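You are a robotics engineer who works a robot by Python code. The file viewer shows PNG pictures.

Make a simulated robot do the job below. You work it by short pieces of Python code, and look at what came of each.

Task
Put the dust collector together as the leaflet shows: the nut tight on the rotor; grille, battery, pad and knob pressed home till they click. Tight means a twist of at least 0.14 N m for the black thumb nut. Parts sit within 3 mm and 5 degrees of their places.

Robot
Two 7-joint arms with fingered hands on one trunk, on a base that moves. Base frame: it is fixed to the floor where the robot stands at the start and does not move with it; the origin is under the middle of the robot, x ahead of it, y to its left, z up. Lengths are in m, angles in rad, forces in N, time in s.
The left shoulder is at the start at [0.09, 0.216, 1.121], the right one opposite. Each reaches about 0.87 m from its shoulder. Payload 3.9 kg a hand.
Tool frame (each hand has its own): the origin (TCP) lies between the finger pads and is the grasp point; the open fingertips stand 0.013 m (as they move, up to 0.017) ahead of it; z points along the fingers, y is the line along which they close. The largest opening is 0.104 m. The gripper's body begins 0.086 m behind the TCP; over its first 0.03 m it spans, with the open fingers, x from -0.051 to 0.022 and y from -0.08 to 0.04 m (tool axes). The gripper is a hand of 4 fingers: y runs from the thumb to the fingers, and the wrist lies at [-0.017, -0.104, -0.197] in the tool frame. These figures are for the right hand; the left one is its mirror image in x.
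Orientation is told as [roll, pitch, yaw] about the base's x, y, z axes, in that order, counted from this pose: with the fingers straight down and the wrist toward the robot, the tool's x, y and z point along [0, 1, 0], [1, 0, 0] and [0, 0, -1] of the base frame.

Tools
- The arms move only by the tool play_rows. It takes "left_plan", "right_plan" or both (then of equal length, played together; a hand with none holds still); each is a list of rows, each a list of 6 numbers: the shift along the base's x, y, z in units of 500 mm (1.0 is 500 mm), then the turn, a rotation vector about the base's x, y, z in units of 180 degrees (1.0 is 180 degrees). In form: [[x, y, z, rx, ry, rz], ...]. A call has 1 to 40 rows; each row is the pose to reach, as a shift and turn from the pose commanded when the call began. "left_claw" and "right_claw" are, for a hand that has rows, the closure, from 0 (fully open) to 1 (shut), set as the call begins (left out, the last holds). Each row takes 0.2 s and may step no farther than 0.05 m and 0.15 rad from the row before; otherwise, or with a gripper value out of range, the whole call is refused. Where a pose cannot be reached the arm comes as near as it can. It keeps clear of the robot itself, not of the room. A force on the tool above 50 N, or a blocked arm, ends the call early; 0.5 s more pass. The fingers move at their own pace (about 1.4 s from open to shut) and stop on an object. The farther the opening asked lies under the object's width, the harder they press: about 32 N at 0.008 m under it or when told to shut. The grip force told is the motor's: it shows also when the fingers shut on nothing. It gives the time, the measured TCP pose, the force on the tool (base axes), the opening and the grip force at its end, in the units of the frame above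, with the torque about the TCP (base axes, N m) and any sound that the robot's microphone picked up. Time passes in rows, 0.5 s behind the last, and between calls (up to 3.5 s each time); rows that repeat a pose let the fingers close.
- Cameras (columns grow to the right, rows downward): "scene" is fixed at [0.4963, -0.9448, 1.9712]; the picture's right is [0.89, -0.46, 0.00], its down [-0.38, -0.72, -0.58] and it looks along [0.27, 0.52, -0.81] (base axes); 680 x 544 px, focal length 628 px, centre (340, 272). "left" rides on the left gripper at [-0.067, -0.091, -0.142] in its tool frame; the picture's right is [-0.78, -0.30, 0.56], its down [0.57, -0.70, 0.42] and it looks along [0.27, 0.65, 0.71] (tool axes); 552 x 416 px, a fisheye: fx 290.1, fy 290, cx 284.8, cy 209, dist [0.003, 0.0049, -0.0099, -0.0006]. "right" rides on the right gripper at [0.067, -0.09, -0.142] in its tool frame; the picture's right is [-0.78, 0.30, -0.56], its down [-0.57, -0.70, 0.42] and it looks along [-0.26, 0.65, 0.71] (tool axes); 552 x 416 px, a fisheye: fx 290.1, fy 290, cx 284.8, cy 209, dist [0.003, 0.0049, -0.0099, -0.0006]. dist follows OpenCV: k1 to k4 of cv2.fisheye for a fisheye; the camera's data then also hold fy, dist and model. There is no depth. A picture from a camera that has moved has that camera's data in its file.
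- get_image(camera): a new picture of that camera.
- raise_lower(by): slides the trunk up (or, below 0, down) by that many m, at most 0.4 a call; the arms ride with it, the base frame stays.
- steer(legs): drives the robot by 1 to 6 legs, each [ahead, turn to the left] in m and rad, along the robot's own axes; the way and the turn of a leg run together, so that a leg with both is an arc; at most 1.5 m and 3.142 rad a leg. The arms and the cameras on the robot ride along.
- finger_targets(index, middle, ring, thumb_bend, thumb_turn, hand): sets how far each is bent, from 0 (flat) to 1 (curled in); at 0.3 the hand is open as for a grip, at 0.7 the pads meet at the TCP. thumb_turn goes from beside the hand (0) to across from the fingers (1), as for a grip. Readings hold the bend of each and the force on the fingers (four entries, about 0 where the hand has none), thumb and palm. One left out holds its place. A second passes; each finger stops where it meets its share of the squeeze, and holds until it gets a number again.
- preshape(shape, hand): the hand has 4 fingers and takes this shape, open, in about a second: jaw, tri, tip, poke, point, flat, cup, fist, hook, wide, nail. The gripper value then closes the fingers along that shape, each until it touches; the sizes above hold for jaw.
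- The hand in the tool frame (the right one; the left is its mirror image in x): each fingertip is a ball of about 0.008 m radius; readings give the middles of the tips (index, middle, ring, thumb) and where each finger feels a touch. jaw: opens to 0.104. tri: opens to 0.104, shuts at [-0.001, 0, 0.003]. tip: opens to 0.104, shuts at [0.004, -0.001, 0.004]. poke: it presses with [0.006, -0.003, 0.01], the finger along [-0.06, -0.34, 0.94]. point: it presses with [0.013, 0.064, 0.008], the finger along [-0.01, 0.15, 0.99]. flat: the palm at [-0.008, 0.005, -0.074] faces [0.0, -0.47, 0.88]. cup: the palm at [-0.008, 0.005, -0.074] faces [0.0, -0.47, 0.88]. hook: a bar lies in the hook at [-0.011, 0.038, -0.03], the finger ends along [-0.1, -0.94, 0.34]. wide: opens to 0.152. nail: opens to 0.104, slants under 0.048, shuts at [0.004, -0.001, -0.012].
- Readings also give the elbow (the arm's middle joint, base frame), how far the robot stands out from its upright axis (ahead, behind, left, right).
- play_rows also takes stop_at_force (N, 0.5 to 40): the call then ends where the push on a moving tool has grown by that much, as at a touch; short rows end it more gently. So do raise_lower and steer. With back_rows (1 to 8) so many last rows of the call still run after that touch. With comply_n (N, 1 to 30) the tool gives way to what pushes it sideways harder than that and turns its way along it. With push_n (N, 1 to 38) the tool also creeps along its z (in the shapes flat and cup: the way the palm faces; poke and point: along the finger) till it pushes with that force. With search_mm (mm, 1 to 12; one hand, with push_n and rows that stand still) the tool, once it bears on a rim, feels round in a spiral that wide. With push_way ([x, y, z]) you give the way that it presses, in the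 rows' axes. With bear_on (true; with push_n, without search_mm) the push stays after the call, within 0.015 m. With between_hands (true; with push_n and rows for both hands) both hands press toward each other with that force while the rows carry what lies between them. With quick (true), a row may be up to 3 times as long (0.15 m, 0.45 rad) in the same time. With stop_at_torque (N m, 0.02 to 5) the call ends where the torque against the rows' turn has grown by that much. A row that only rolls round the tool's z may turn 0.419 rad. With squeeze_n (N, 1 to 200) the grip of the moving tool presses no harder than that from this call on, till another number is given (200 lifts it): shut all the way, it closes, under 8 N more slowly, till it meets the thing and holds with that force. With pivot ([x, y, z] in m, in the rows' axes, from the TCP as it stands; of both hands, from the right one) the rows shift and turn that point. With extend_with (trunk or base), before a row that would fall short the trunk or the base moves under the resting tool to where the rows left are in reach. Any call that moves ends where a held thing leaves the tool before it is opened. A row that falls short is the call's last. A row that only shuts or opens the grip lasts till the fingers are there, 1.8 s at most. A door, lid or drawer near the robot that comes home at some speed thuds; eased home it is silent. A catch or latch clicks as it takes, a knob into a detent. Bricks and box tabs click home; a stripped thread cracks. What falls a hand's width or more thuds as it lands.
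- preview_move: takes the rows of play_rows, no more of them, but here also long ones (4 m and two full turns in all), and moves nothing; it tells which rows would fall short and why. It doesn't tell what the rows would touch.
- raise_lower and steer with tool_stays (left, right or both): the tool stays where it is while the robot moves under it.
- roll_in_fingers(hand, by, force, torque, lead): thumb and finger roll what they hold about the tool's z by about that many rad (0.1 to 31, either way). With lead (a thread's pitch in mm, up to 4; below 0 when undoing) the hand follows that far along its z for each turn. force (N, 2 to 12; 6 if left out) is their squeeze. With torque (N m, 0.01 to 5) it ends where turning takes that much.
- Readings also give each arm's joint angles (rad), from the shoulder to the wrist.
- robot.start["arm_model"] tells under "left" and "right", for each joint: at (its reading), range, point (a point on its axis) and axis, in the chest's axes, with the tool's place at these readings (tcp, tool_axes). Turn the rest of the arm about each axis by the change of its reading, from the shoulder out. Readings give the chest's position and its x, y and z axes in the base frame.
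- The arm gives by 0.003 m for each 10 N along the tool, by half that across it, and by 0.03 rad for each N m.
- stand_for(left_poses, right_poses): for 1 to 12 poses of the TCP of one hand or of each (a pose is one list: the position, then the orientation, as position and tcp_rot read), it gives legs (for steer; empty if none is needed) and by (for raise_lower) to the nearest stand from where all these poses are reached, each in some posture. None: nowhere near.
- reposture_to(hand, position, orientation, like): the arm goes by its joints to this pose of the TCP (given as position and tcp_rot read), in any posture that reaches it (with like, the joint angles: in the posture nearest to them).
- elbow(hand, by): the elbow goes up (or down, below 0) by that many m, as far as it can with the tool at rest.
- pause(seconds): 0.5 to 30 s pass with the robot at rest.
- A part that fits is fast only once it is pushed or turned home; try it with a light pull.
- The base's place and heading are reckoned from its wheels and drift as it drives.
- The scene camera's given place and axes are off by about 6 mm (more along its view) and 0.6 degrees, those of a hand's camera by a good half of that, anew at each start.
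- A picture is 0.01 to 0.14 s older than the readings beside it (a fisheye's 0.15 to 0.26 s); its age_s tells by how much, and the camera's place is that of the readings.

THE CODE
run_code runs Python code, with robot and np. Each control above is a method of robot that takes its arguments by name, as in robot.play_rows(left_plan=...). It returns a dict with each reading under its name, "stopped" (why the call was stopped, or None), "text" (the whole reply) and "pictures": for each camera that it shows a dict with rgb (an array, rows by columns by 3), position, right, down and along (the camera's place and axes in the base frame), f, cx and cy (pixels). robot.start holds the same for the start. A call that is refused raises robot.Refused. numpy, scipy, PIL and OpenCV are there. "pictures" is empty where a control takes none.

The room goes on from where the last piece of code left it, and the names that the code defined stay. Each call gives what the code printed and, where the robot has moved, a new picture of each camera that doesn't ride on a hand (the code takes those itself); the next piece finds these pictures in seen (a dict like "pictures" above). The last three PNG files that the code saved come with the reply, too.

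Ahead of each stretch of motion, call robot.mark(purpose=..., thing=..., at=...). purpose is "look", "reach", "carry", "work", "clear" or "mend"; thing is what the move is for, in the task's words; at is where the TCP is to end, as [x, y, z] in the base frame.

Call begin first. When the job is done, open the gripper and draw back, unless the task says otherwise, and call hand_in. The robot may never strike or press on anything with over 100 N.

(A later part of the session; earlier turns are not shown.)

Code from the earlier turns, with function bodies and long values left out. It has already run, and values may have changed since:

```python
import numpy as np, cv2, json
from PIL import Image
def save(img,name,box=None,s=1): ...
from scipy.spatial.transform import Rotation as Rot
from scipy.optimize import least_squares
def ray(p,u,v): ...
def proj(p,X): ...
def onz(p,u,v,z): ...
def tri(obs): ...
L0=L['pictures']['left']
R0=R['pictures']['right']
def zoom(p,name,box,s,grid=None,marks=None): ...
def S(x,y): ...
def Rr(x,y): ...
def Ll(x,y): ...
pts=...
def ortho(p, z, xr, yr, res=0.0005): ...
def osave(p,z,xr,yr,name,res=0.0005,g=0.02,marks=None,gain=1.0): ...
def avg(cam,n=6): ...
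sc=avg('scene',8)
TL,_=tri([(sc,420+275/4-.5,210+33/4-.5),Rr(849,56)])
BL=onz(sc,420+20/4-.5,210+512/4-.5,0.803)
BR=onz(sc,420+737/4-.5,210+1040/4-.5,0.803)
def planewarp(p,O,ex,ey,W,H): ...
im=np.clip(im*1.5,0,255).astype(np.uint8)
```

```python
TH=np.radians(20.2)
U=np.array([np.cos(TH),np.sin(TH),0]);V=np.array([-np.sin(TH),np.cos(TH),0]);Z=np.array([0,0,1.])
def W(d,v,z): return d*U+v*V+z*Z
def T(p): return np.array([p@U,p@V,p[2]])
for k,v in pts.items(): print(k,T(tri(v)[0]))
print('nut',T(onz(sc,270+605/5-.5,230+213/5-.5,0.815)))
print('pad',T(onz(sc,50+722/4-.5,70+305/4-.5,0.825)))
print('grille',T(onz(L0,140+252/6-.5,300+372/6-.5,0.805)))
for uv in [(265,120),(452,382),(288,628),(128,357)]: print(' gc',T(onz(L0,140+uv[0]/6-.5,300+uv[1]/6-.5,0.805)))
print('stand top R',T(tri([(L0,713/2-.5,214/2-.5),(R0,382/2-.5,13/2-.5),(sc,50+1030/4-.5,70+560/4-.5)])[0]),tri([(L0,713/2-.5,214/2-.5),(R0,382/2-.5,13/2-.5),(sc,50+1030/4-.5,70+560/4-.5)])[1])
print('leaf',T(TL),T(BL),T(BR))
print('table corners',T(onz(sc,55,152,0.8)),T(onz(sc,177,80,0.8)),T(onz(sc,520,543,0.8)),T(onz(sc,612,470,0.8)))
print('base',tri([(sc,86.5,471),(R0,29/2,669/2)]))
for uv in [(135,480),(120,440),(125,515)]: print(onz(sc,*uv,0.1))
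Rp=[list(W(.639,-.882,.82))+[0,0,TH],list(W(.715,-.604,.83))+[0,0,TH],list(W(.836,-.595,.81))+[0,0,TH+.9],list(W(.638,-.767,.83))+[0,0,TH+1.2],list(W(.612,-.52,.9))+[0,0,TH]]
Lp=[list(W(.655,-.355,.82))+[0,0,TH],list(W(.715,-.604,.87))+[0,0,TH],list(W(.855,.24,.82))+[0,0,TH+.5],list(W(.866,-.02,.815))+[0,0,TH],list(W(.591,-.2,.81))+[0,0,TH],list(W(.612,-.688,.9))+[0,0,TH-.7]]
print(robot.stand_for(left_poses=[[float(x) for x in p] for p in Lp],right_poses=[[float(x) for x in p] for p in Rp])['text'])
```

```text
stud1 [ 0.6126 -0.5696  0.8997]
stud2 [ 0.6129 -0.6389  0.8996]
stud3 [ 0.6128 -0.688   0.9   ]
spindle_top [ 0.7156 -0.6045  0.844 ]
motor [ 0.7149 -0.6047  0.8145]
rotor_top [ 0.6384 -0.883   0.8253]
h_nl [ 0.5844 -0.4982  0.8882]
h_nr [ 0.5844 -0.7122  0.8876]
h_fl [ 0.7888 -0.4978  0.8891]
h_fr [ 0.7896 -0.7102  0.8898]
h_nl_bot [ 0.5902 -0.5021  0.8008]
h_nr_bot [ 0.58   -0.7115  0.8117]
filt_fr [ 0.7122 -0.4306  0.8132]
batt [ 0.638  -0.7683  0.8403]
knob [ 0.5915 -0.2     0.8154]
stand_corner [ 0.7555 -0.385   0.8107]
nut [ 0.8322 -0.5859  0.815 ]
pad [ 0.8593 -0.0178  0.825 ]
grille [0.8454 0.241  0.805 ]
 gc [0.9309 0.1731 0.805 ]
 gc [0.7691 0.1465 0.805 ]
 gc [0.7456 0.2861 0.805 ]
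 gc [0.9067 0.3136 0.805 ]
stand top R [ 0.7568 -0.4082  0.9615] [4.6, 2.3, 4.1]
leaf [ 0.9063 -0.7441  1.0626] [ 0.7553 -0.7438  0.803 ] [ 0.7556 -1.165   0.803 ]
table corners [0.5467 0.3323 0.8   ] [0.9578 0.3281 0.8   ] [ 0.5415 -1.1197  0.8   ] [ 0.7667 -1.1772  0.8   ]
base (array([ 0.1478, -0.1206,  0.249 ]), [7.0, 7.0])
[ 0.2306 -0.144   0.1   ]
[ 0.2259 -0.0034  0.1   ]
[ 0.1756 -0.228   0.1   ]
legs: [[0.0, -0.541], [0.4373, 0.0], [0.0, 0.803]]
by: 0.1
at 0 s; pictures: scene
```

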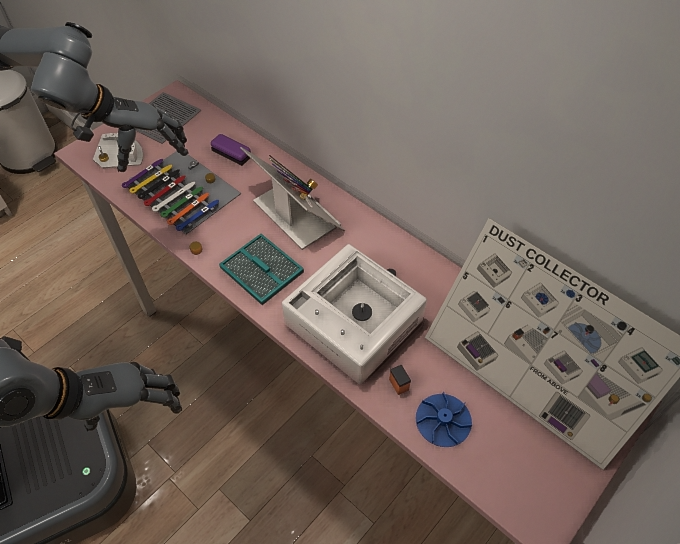

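```python
AM=robot.start['arm_model']
R0m=np.array([[0,1,0],[1,0,0],[0,0,-1.]]).T
def rpy2R(rpy): return Rot.from_euler('xyz',rpy).as_matrix()@R0m
def R2rpy(Rm): return Rot.from_matrix(Rm@R0m.T).as_euler('xyz')
def fk(h,q):
    m=AM[h];Rm=np.eye(3);t=np.zeros(3);ps=[]
    for i in range(7):
        a=np.array(m['axis'][i]);a=a/np.linalg.norm(a);p=np.array(m['point'][i])
        ps.append(Rm@p+t)
        Ri=Rot.from_rotvec(a*(q[i]-m['at'][i])).as_matrix()
        t=t+Rm@(p-Ri@p);Rm=Rm@Ri
    return Rm@np.array(m['tcp'])+t,Rm@np.array(m['tool_axes']).T,np.array(ps)
def ik(h,p,Rm,chest,head,q0=None,w=0.01):
    m=AM[h];rg=np.array(m['range']);mid=rg.mean(1);half=(rg[:,1]-rg[:,0])/2
    Rc=Rot.from_euler('z',head).as_matrix();pc=Rc.T@(p-chest);Rt=Rc.T@Rm
    q0=np.clip(np.array(m['at'] if q0 is None else q0),rg[:,0]+1e-3,rg[:,1]-1e-3)
    def f(q):
        a,b,_=fk(h,q)
        return np.r_[(a-pc)*10,Rot.from_matrix(b@Rt.T).as_rotvec()*2,w*((q-mid)/half)**3]
    r=least_squares(f,q0,bounds=(rg[:,0],rg[:,1]),max_nfev=80)
    q=r.x;a,b,ps=fk(h,q)
    return q,np.linalg.norm(a-pc),np.min(np.minimum(q-rg[:,0],rg[:,1]-q)),(Rc@ps.T).T+chest
poses={'right':[('rotor',.639,-.883,.82,0),('spin',.715,-.604,.83,0),('spin+',.715,-.604,.83,.8),('nut',.832,-.586,.81,.8),('nut',.832,-.586,.81,1.2),('batt',.638,-.767,.83,-.35),('batt',.638,-.767,.83,1.2),('well',.612,-.52,.9,0),('well',.612,-.52,.9,1.57)],
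'left':[('filt',.655,-.355,.82,0),('hous',.715,-.604,.87,0),('hous',.715,-.604,.9,-.5),('grille',.84,.23,.82,0),('grille',.84,.23,.82,.4),('pad',.86,-.02,.815,0),('knob',.591,-.2,.81,0),('stud3',.612,-.688,.9,-.7),('pad2',.612,-.604,.9,0),('nut',.832,-.586,.81,-1.2)]}
for (d,v,dz,hd) in [(.27,-.35,.1,0),(.25,-.38,.1,0),(.25,-.38,.0,0),(.25,-.38,.2,0)]:
    print('stand',d,v,dz)
    for h in poses:
        for n,a,b,c,y in poses[h]:
            q,e,mg,ps=ik(h,W(a,b,c),rpy2R([0,0,TH+y]),W(d,v,1.098+dz),TH+hd)
            print('  ',h,n,y,'err %.4f marg %.2f'%(e,mg),np.round(q,2),'elb',np.round(T(ps[3]),2))
```

```text
.33] elb [ 0.24 -0.72  0.97]
   right spin 0 err 0.0000 marg 0.20 [-0.21  0.97 -0.44  2.32  0.23 -1.11  0.88] elb [ 0.31 -0.8   1.02]
   right spin+ 0.8 err 0.0000 marg 0.28 [-0.15  1.14 -0.28  2.24  1.08 -0.88 -0.17] elb [ 0.33 -0.83  1.07]
   right nut 0.8 err 0.0000 marg 0.68 [ 0.42  1.1  -0.72  1.84  1.2  -0.78 -0.18] elb [ 0.46 -0.81  1.08]
   right nut 1.2 err 0.0000 marg 0.85 [ 0.49  1.01 -0.64  1.67  1.54 -1.01 -0.79] elb [ 0.48 -0.8   1.07]
   right batt -0.35 err 0.0000 marg 0.17 [-0.55  0.33  0.18  2.34  0.23 -1.21  0.32] elb [ 0.2  -0.66  0.95]
   right batt 1.2 err 0.0000 marg 0.54 [-0.46  1.12  0.26  1.97  1.73 -1.25 -1.19] elb [ 0.27 -0.83  1.09]
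   right well 0 err 0.0128 marg 0.00 [-0.68 -0.4  -0.65  2.51 -0.64 -1.39 -0.13] elb [ 0.21 -0.43  0.97]
   right well 1.57 err 0.0000 marg 0.00 [-0.06  1.29 -0.22  2.51  1.59 -1.13 -0.72] elb [ 0.36 -0.85  1.11]
   left filt 0 err 0.0000 marg 0.45 [ 1.77  0.46 -1.99  2.06 -2.34  1.19 -0.87] elb [ 0.65 -0.13  1.27]
   left hous 0 err 0.0000 marg 0.29 [ 1.79 -0.11 -1.7   1.12 -1.97  1.21 -1.37] elb [ 0.61 -0.29  1.23]
   left hous -0.5 err 0.0000 marg 0.50 [ 1.82  0.1  -1.69  1.33 -1.97  0.91 -1.78] elb [ 0.63 -0.24  1.26]
   left grille 0 err 0.0179 marg 0.00 [ 0.76  1.55 -1.35  1.24 -1.57  0.29 -3.  ] elb [0.44 0.15 1.2 ]
   left grille 0.4 err 0.0000 marg 0.08 [ 0.55  1.46 -1.01  1.1  -1.54  0.48 -2.92] elb [0.44 0.15 1.17]
   left pad 0 err 0.0000 marg 0.63 [ 1.14  1.37 -1.61  1.54 -1.99  0.46 -2.37] elb [0.51 0.12 1.21]
   left knob 0 err 0.0000 marg 0.00 [ 1.36  1.17 -1.99  2.51 -2.85  1.28 -1.12] elb [0.56 0.08 1.22]
   left stud3 -0.7 err 0.0000 marg 0.24 [ 1.88 -0.16 -1.61  1.22 -1.95  0.92 -1.82] elb [ 0.59 -0.3   1.25]
   left pad2 0 err 0.0000 marg 0.26 [ 2.   -0.14 -1.67  1.38 -1.84  1.3  -1.12] elb [ 0.59 -0.31  1.28]
   left nut -1.2 err 0.0169 marg 0.00 [ 1.5   0.11 -1.8   0.92 -1.57  0.39 -3.  ] elb [ 0.64 -0.21  1.17]
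stand 0.25 -0.38 0.1
   right rotor 0 err 0.0000 marg 0.45 [-0.42  0.5   0.44  2.07  0.79 -1.19 -0.23] elb [ 0.22 -0.75  0.97]
   right spin 0 err 0.0000 marg 0.26 [-0.16  0.63 -0.41  2.25  0.12 -1.27  0.66] elb [ 0.3  -0.76  0.96]
   right spin+ 0.8 err 0.0000 marg 0.31 [ 0.    1.13 -0.43  2.2   1.   -0.88 -0.07] elb [ 0.35 -0.86  1.06]
   right nut 0.8 err 0.0000 marg 0.73 [ 0.52  1.03 -0.81  1.78  1.16 -0.79 -0.11] elb [ 0.46 -0.83  1.07]
   right nut 1.2 err 0.0000 marg 0.90 [ 0.58  0.94 -0.71  1.61  1.51 -1.   -0.75] elb [ 0.48 -0.81  1.06]
   right batt -0.35 err 0.0000 marg 0.18 [-0.51  0.37  0.07  2.34  0.14 -1.23  0.45] elb [ 0.2  -0.7   0.95]
   right batt 1.2 err 0.0000 marg 0.51 [-0.39  1.18  0.15  2.01  1.73 -1.16 -1.11] elb [ 0.27 -0.87  1.1 ]
   right well 0 err 0.0000 marg 0.00 [-0.57 -0.21 -0.67  2.51 -0.56 -1.45  0.08] elb [ 0.2  -0.52  0.95]
   right well 1.57 err 0.0000 marg 0.05 [ 0.11  1.18 -0.38  2.47  1.49 -1.18 -0.63] elb [ 0.37 -0.86  1.08]
   left filt 0 err 0.0000 marg 0.42 [ 1.69  0.63 -1.97  2.09 -2.42  1.18 -0.99] elb [ 0.62 -0.11  1.26]
   left hous 0 err 0.0000 marg 0.39 [ 1.79 -0.01 -1.73  1.21 -1.97  1.17 -1.37] elb [ 0.6  -0.29  1.24]
   left hous -0.5 err 0.0000 marg 0.60 [ 1.8   0.19 -1.71  1.4  -1.98  0.88 -1.8 ] elb [ 0.62 -0.24  1.26]
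   left grille 0 err 0.0233 marg 0.00 [ 0.81  1.49 -1.41  1.12 -1.57  0.28 -3.  ] elb [0.44 0.11 1.2 ]
   left grille 0.4 err 0.0038 marg 0.00 [ 0.57  1.36 -0.94  0.94 -1.56  0.52 -3.  ] elb [0.43 0.11 1.15]
   left pad 0 err 0.0000 marg 0.37 [ 1.1   1.35 -1.59  1.4  -1.77  0.41 -2.63] elb [0.49 0.09 1.21]
   left knob 0 err 0.0000 marg 0.02 [ 0.26  1.4  -0.88  2.49 -2.83  1.15 -1.76] elb [0.38 0.12 1.14]
   left stud3 -0.7 err 0.0000 marg 0.35 [ 1.87 -0.05 -1.64  1.33 -1.97  0.89 -1.81] elb [ 0.59 -0.31  1.26]
   left pad2 0 err 0.0000 marg 0.37 [ 1.99 -0.03 -1.71  1.48 -1.87  1.27 -1.11] elb [ 0.58 -0.31  1.29]
   left nut -1.2 err 0.0185 marg 0.00 [ 1.51  0.18 -1.83  0.97 -1.57  0.36 -3.  ] elb [ 0.62 -0.22  1.17]
stand 0.25 -0.38 0.0
   right rotor 0 err 0.0000 marg 0.30 [-0.48  0.72  0.57  2.22  0.97 -1.3  -0.04] elb [ 0.21 -0.8   0.91]
   right spin 0 err 0.0000 marg 0.05 [ 0.03  0.99 -0.38  2.46  0.43 -1.42  0.91] elb [ 0.35 -0.84  0.93]
   right spin+ 0.8 err 0.0000 marg 0.16 [ 0.03  1.25 -0.21  2.35  1.21 -1.03  0.01] elb [ 0.35 -0.88  1.  ]
   right nut 0.8 err 0.0000 marg 0.58 [ 0.64  1.2  -0.76  1.94  1.3  -0.89 -0.02] elb [ 0.47 -0.85  1.03]
   right nut 1.2 err 0.0000 marg 0.75 [ 0.7   1.11 -0.7   1.76  1.63 -1.08 -0.62] elb [ 0.49 -0.83  1.02]
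   right batt -0.35 err 0.0000 marg 0.00 [-0.3   0.26  0.23  2.51  0.19 -1.63  0.29] elb [ 0.26 -0.68  0.83]
   right batt 1.2 err 0.0000 marg 0.39 [-0.45  1.22  0.44  2.12  1.85 -1.33 -0.97] elb [ 0.26 -0.88  1.02]
   right well 0 err 0.0112 marg 0.00 [-0.15 -0.4  -0.64  2.51 -0.76 -1.91 -0.04] elb [ 0.31 -0.47  0.84]
   right well 1.57 err 0.0021 marg 0.00 [ 0.18  0.45 -0.    2.51  1.38 -2.01 -0.49] elb [ 0.4  -0.73  0.85]
   left filt 0 err 0.0000 marg 0.28 [ 1.85  0.83 -1.83  2.24 -2.17  1.21 -1.16] elb [ 0.59 -0.07  1.22]
   left hous 0 err 0.0000 marg 0.52 [ 1.99  0.12 -1.67  1.31 -1.78  1.22 -1.44] elb [ 0.59 -0.28  1.21]
   left hous -0.5 err 0.0000 marg 0.72 [ 1.93  0.32 -1.6   1.46 -1.8   0.97 -1.93] elb [ 0.61 -0.22  1.21]
   left grille 0 err 0.0231 marg 0.00 [ 0.82  1.66 -1.23  1.27 -1.56  0.47 -3.  ] elb [0.41 0.12 1.14]
   left grille 0.4 err 0.0020 marg 0.00 [ 0.55  1.51 -0.76  1.07 -1.56  0.71 -3.  ] elb [0.41 0.12 1.09]
   left pad 0 err 0.0000 marg 0.28 [ 1.11  1.51 -1.38  1.55 -1.69  0.62 -2.73] elb [0.46 0.1  1.14]
   left knob 0 err 0.0169 marg 0.00 [ 2.36  0.97 -2.57  2.51 -2.36  0.76 -0.94] elb [ 0.52 -0.05  1.32]
   left stud3 -0.7 err 0.0000 marg 0.48 [ 2.03  0.08 -1.54  1.4  -1.76  0.96 -1.92] elb [ 0.58 -0.29  1.22]
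   left pad2 0 err 0.0000 marg 0.52 [ 2.18  0.12 -1.61  1.55 -1.67  1.31 -1.22] elb [ 0.57 -0.29  1.26]
   left nut -1.2 err 0.0164 marg 0.00 [ 1.6   0.32 -1.66  1.13 -1.57  0.54 -3.  ] elb [ 0.63 -0.19  1.12]
stand 0.25 -0.38 0.2
   right rotor 0 err 0.0000 marg 0.68 [-0.38  0.41  0.35  1.83  0.74 -0.98 -0.37] elb [ 0.23 -0.72  1.05]
   right spin 0 err 0.0000 marg 0.51 [-0.02  0.91 -0.77  2.    0.03 -0.93  1.09] elb [ 0.34 -0.82  1.1 ]
   right spin+ 0.8 err 0.0000 marg 0.54 [ 0.03  1.01 -0.63  1.97  0.89 -0.7  -0.15] elb [ 0.35 -0.84  1.13]
   right nut 0.8 err 0.0000 marg 0.99 [ 0.44  0.82 -0.81  1.52  1.09 -0.69 -0.29] elb [ 0.46 -0.79  1.12]
   right nut 1.2 err 0.0000 marg 1.05 [ 0.51  0.72 -0.69  1.34  1.42 -0.95 -0.95] elb [ 0.48 -0.77  1.12]
   right batt -0.35 err 0.0000 marg 0.45 [-0.54  0.77 -0.22  2.06  0.03 -0.85  0.95] elb [ 0.2  -0.79  1.11]
   right batt 1.2 err 0.0000 marg 0.71 [-0.28  0.95 -0.03  1.8   1.53 -1.16 -1.26] elb [ 0.28 -0.84  1.13]
   right well 0 err 0.0000 marg 0.16 [-0.43  0.47 -0.7   2.35 -0.34 -1.23  0.75] elb [ 0.21 -0.71  1.05]
   right well 1.57 err 0.0000 marg 0.23 [-0.    0.97 -0.52  2.29  1.25 -1.16 -0.8 ] elb [ 0.35 -0.83  1.12]
   left filt 0 err 0.0000 marg 0.26 [ 1.49  0.45 -2.07  1.86 -2.6   1.13 -0.89] elb [ 0.63 -0.14  1.28]
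   left hous 0 err 0.0000 marg 0.26 [ 1.52 -0.14 -1.77  1.01 -2.2   1.12 -1.37] elb [ 0.59 -0.3   1.25]
   left hous -0.5 err 0.0000 marg 0.46 [ 1.59  0.06 -1.77  1.24 -2.18  0.82 -1.74] elb [ 0.61 -0.26  1.29]
   left grille 0 err 0.0282 marg 0.00 [ 0.75  1.27 -1.49  0.89 -1.57  0.13 -3.  ] elb [0.46 0.09 1.24]
   left grille 0.4 err 0.0101 marg 0.00 [ 0.59  1.15 -1.09  0.7  -1.56  0.34 -3.  ] elb [0.46 0.08 1.2 ]
   left pad 0 err 0.0000 marg 0.40 [ 1.04  1.12 -1.75  1.14 -1.74  0.21 -2.6 ] elb [0.52 0.06 1.26]
   left knob 0 err 0.0053 marg 0.00 [-0.62  0.4  -0.14  2.15 -2.86  0.84 -3.  ] elb [ 0.16 -0.06  1.07]
   left stud3 -0.7 err 0.0000 marg 0.22 [ 1.58 -0.18 -1.7   1.17 -2.23  0.87 -1.81] elb [ 0.58 -0.31  1.27]
   left pad2 0 err 0.0000 marg 0.24 [ 1.67 -0.16 -1.77  1.33 -2.14  1.29 -1.09] elb [ 0.59 -0.32  1.29]
   left nut -1.2 err 0.0266 marg 0.00 [ 1.36  0.   -1.99  0.72 -1.58  0.2  -3.  ] elb [ 0.6  -0.25  1.22]
at 0 s; pictures: none, as the robot has not moved
```

```python
qn=np.array([0.2,0.9,-0.5,1.9,0.6,-1.0,0.3])
for (d,v,dz,hd) in [(.23,-.36,.15,0),(.22,-.39,.12,0)]:
    print('stand',d,v,dz)
    for h in poses:
        for n,a,b,c,y in poses[h]:
            q,e,mg,ps=ik(h,W(a,b,c),rpy2R([0,0,TH+y]),W(d,v,1.098+dz),TH+hd,qn)
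            print('  ',h,n,y,'err %.4f marg %.2f'%(e,mg),np.round(q,2),'elb',np.round(T(ps[3]),2))
```

```text
stand 0.23 -0.36 0.15
   right rotor 0 err 0.0000 marg 0.65 [-0.48  0.83  0.21  1.87  0.92 -0.82 -0.08] elb [ 0.2  -0.8   1.07]
   right spin 0 err 0.0000 marg 0.42 [ 0.03  1.03 -0.7   2.1   0.19 -0.98  1.06] elb [ 0.33 -0.82  1.08]
   right spin+ 0.8 err 0.0000 marg 0.48 [ 0.1   1.14 -0.58  2.03  1.05 -0.73 -0.15] elb [ 0.35 -0.84  1.11]
   right nut 0.8 err 0.0000 marg 0.95 [ 0.48  0.88 -0.73  1.56  1.18 -0.79 -0.32] elb [ 0.45 -0.78  1.09]
   right nut 1.2 err 0.0000 marg 0.98 [ 0.58  0.8  -0.66  1.36  1.49 -1.03 -0.93] elb [ 0.47 -0.76  1.09]
   right batt -0.35 err 0.0000 marg 0.38 [-0.36  1.56 -0.55  2.14  0.07 -0.7   1.72] elb [ 0.28 -0.87  1.23]
   right batt 1.2 err 0.0000 marg 0.71 [-0.23  1.22 -0.09  1.8   1.79 -1.07 -1.24] elb [ 0.28 -0.85  1.15]
   right well 0 err 0.0000 marg 0.08 [-0.43  0.24 -0.55  2.44 -0.29 -1.37  0.45] elb [ 0.2  -0.63  0.98]
   right well 1.57 err 0.0000 marg 0.19 [ 0.13  1.18 -0.49  2.32  1.48 -1.1  -0.76] elb [ 0.35 -0.84  1.13]
   left filt 0 err 0.0000 marg 0.58 [ 0.04  0.29 -0.98  1.94 -0.36 -1.38  1.05] elb [ 0.33 -0.08  0.96]
   left hous 0 err 0.0000 marg 0.31 [ 1.29 -0.09 -1.63  1.26  0.62 -1.36  1.85] elb [ 0.57 -0.25  1.15]
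   left hous -0.5 err 0.0000 marg 0.50 [ 1.24  0.1  -1.54  1.47  0.56 -1.13  1.38] elb [ 0.58 -0.2   1.15]
   left grille 0 err 0.0000 marg 0.85 [ 0.45  0.87 -0.15  0.88  1.13 -0.83 -0.41] elb [0.44 0.07 1.09]
   left grille 0.4 err 0.0000 marg 1.04 [ 0.39  1.03 -0.53  1.08  0.86 -0.67  0.51] elb [0.42 0.09 1.11]
   left pad 0 err 0.0000 marg 1.00 [ 0.37  0.9  -0.66  1.51  0.58 -0.8   0.64] elb [0.42 0.07 1.08]
   left knob 0 err 0.0000 marg 0.24 [-0.3   0.8  -0.81  2.28 -0.28 -1.12  1.09] elb [0.24 0.05 1.04]
   left stud3 -0.7 err 0.0000 marg 0.28 [ 1.36 -0.13 -1.64  1.41  0.62 -1.09  1.43] elb [ 0.57 -0.27  1.17]
   left pad2 0 err 0.0000 marg 0.34 [ 1.5  -0.07 -1.73  1.62  0.79 -1.5   2.17] elb [ 0.58 -0.26  1.2 ]
   left nut -1.2 err 0.0038 marg 0.13 [ 1.25 -0.27 -1.32  0.37  1.58 -0.62 -0.51] elb [ 0.54 -0.29  1.15]
stand 0.22 -0.39 0.12
   right rotor 0 err 0.0000 marg 0.53 [-0.43  0.7   0.27  1.99  0.81 -1.   -0.06] elb [ 0.2  -0.8   1.02]
   right spin 0 err 0.0000 marg 0.37 [ 0.07  0.92 -0.66  2.14  0.21 -1.14  0.99] elb [ 0.33 -0.83  1.03]
   right spin+ 0.8 err 0.0000 marg 0.43 [ 0.15  1.09 -0.58  2.08  1.   -0.83 -0.06] elb [ 0.35 -0.86  1.08]
   right nut 0.8 err 0.0000 marg 0.90 [ 0.55  0.88 -0.78  1.61  1.14 -0.83 -0.2 ] elb [ 0.45 -0.81  1.07]
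   right nut 1.2 err 0.0000 marg 0.99 [ 0.65  0.81 -0.72  1.42  1.48 -1.02 -0.82] elb [ 0.48 -0.79  1.07]
   right batt -0.35 err 0.0000 marg 0.27 [-0.3   1.59 -0.55  2.25  0.15 -0.81  1.69] elb [ 0.28 -0.9   1.21]
   right batt 1.2 err 0.0000 marg 0.60 [-0.22  1.25 -0.06  1.91  1.75 -1.07 -1.11] elb [ 0.28 -0.89  1.12]
   right well 0 err 0.0000 marg 0.08 [-0.33  0.13 -0.62  2.43 -0.37 -1.51  0.43] elb [ 0.22 -0.63  0.94]
   right well 1.57 err 0.0000 marg 0.16 [ 0.26  1.15 -0.54  2.35  1.47 -1.14 -0.64] elb [ 0.37 -0.87  1.1 ]
   left filt 0 err 0.0000 marg 0.47 [-0.01  0.28 -0.87  2.04 -0.33 -1.41  0.91] elb [ 0.31 -0.11  0.93]
   left hous 0 err 0.0000 marg 0.46 [ 1.35  0.06 -1.62  1.44  0.67 -1.39  1.87] elb [ 0.58 -0.25  1.15]
   left hous -0.5 err 0.0000 marg 0.63 [ 1.27  0.23 -1.5   1.61  0.6  -1.16  1.36] elb [ 0.58 -0.19  1.14]
   left grille 0 err 0.0000 marg 0.65 [ 0.6   0.91 -0.2   0.68  1.23 -0.87 -0.54] elb [0.46 0.04 1.09]
   left grille 0.4 err 0.0000 marg 0.94 [ 0.48  1.04 -0.5   0.97  0.98 -0.71  0.35] elb [0.43 0.06 1.1 ]
   left pad 0 err 0.0000 marg 1.00 [ 0.42  0.99 -0.66  1.51  0.72 -0.79  0.59] elb [0.42 0.06 1.07]
   left knob 0 err 0.0000 marg 0.15 [-0.33  0.88 -0.69  2.37 -0.16 -1.12  1.04] elb [0.22 0.04 1.03]
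   left stud3 -0.7 err 0.0000 marg 0.41 [ 1.41  0.01 -1.61  1.59  0.65 -1.13  1.43] elb [ 0.58 -0.26  1.16]
   left pad2 0 err 0.0000 marg 0.47 [ 1.61  0.07 -1.73  1.78  0.87 -1.48  2.21] elb [ 0.58 -0.27  1.22]
   left nut -1.2 err 0.0000 marg 0.39 [ 1.22 -0.01 -1.32  0.76  1.42 -0.68 -0.3 ] elb [ 0.56 -0.26  1.12]
at 0 s; pictures: none, as the robot has not moved
```

```python
L0=avg('left',5);R0=avg('right',5)
state={'last':robot.start}
def show(r,h=None):
    hs=[h] if h else ['left','right']
    print('t',r.get('time_s'),'stopped:',r.get('stopped'))
    for h in hs:
        if h+'_position' not in r: continue
        print(h,'pos',r[h+'_position'],'T',T(np.array(r[h+'_position'])),'rot',r[h+'_tcp_rot'],'F',r[h+'_ft_force'],'M',r[h+'_moment'],'gap',r[h+'_finger_gap'],'grip',r[h+'_gripper_force'])
        print('   q',r[h+'_joint angles'],'ff',r[h+'_finger forces'],'tips',r[h+'_fingertips'])
    known=set(robot.start.keys())
    for k in r:
        if k not in known: print('  *',k,r[k])
def do(fn,**kw):
    r=getattr(robot,fn)(**kw); state['last']=r; return r
def pose(h):
    r=state['last']; return np.array(r[h+'_position']),rpy2R(r[h+'_tcp_rot'])
goal=W(.22,-.38,0)[:2]
def sim(legs,x=0.0022,y=0.0011,th=-0.003):
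    for a,t in legs:
        c=a if abs(t)<1e-6 else 2*a/t*np.sin(t/2)
        x+=c*np.cos(th+t/2);y+=c*np.sin(th+t/2);th+=t
    return np.array([x,y,th])
mk=lambda z:[[0.04,float(z[0])],[float(z[1]),0.0],[0.06,float(TH+0.003-z[0])]]
s=least_squares(lambda z:sim(mk(z))[:2]-goal,[-.7,.3]);legs=mk(s.x);print(legs,sim(legs))
robot.mark(purpose='reach',thing='rotor',at=[0.87,-0.57,1.23])
r=do('raise_lower',by=0.14);print(r['stopped'])
r=do('steer',legs=legs);print(r['text'])
```

```text
[[0.04, -0.8012044893086137], [0.3523235252952642, 0.0], [0.06, 1.1567609982114682]] [ 0.3377 -0.2807  0.3526]
None
time_s: 9.8
left_position: [0.8795, -0.0484, 1.2586]
left_tcp_rot: [0.001, 0.0, 0.375]
left_ft_force: [-0.5, -0.4, 0.2]
left_moment: [-0.03, 0.01, 0.01]
left_finger_gap: 0.1037
left_gripper_force: 0.0
left_shape: jaw
left_bend: [0.3, 0.3, 0.3, 0.3, 0.98]
left_finger forces: [0.0, 0.1, 0.0, 0.1, 0.0, 0.0]
left_fingertips: [[-0.0112, 0.0587, 0.003], [0.0109, 0.0599, 0.0041], [0.0355, 0.0602, 0.0006], [-0.0001, -0.0603, 0.0012]]
left_joint angles: [1.775, 0.871, -1.101, 1.447, -1.81, 1.55, -2.194]
left_elbow: [0.5327, 0.1515, 1.3625]
right_position: [0.8731, -0.55, 1.2286]
right_tcp_rot: [0.001, 0.0, 0.376]
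right_ft_force: [-0.5, -0.4, 0.2]
right_moment: [-0.04, 0.02, -0.02]
right_finger_gap: 0.1036
right_gripper_force: 0.1
right_shape: jaw
right_bend: [0.3, 0.3, 0.3, 0.3, 0.98]
right_finger forces: [0.0, 0.0, 0.0, 0.1, 0.0, 0.0]
right_fingertips: [[0.0117, 0.0586, 0.0027], [-0.0114, 0.06, 0.0045], [-0.0357, 0.0605, -0.0002], [0.0001, -0.0603, 0.0011]]
right_joint angles: [-0.084, 1.197, 0.885, 2.236, 1.44, -1.831, 0.36]
right_elbow: [0.5878, -0.7124, 1.1516]
trunk travel left (down, up): [-0.69, 0.25]
robot x, y, heading: [0.3356, -0.273, 0.375]
stands out: [0.667, 0.238, 0.395, 0.571]
chest position: [0.3354, -0.2745, 1.2378]
chest axes: [[0.9303, 0.3669, 0.0002], [-0.3669, 0.9303, 0.0003], [-0.0001, -0.0004, 1.0]]
at 10 s; pictures: scene
```

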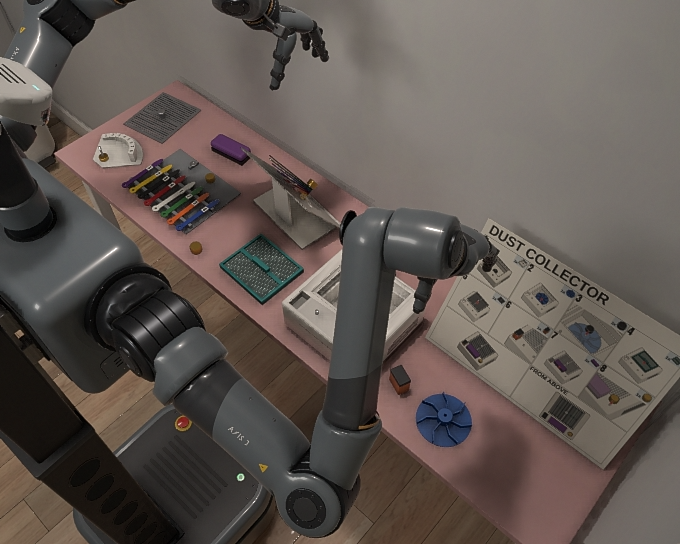

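```python
L1=avg('left',5);R1=avg('right',5);sc1=avg('scene',5)
save(L1['rgb'],'l.png',None,2);save(R1['rgb'],'r.png',None,2)
zoom(sc1,'a.png',(90,70,270,190),7,20)
```

```text
at 10 s; pictures: l.png, r.png, a.png
```

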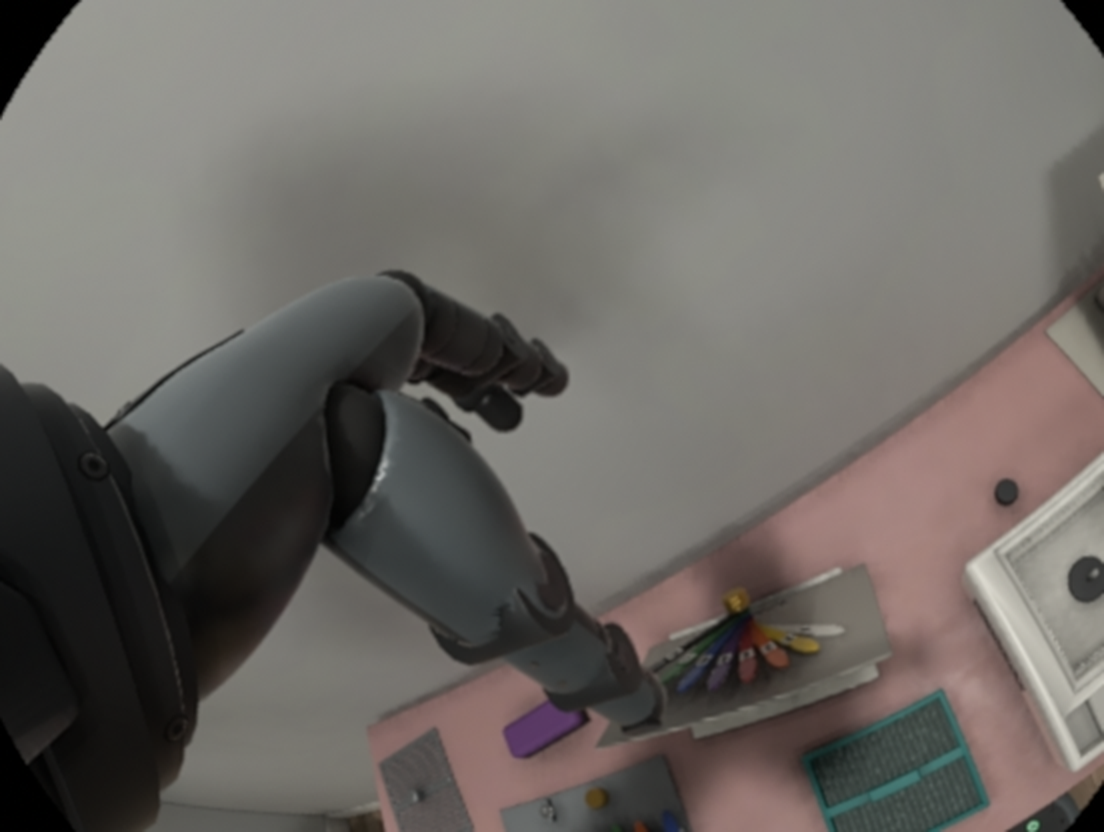

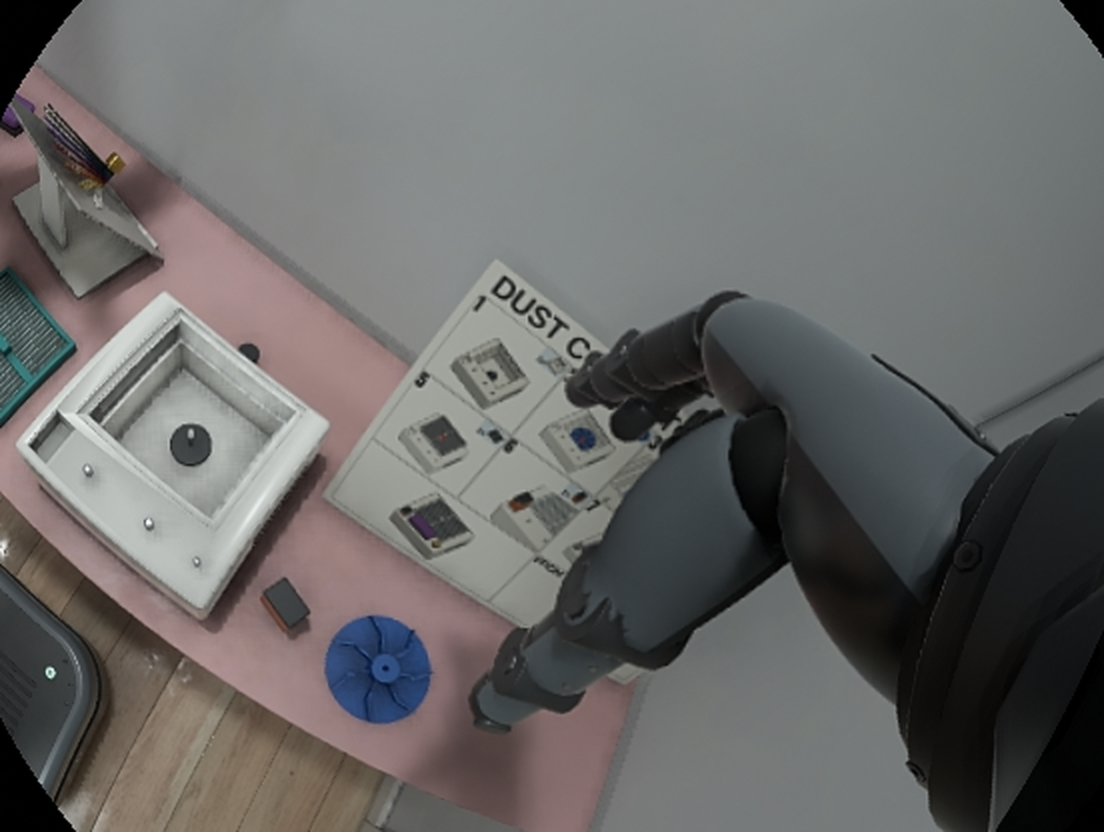

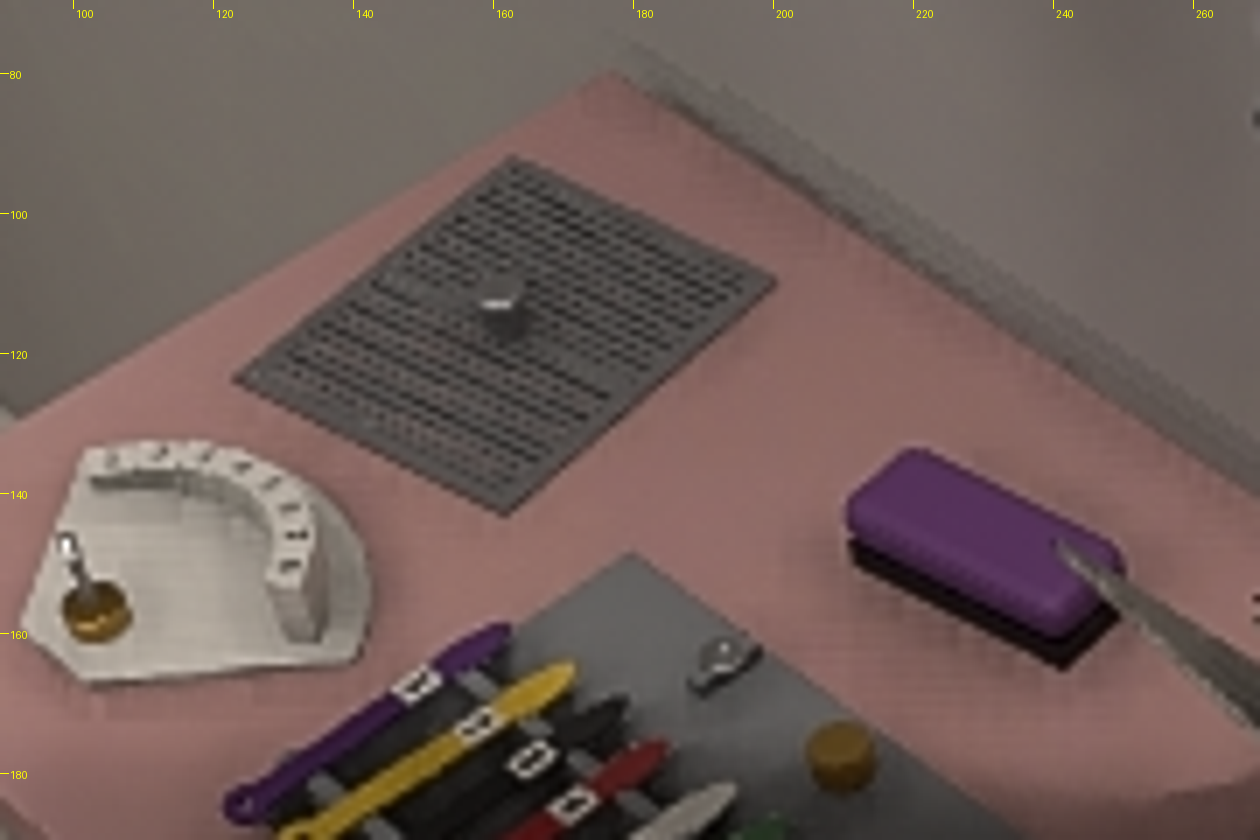

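```python
zoom(R1,'r.png',(0,130,230,370),5,20)
zoom(L1,'l.png',(390,220,552,416),6,20)
tp=np.array(state['last']['right_fingertips']);p,Rm=pose('right')
m1=proj(R1,p+tp@Rm.T)
tp=np.array(state['last']['left_fingertips']);p,Rm=pose('left')
m2=proj(L1,p+tp@Rm.T)
zoom(R1,'a1.png',(220,150,370,380),4,20,m1);zoom(L1,'a2.png',(200,150,350,380),4,20,m2)
Image.fromarray(np.hstack([np.array(Image.open('a1.png')),np.array(Image.open('a2.png'))])).save('a.png')
import os;os.remove('a1.png');os.remove('a2.png')
```

```text
at 10 s; pictures: r.png, l.png, a.png
```

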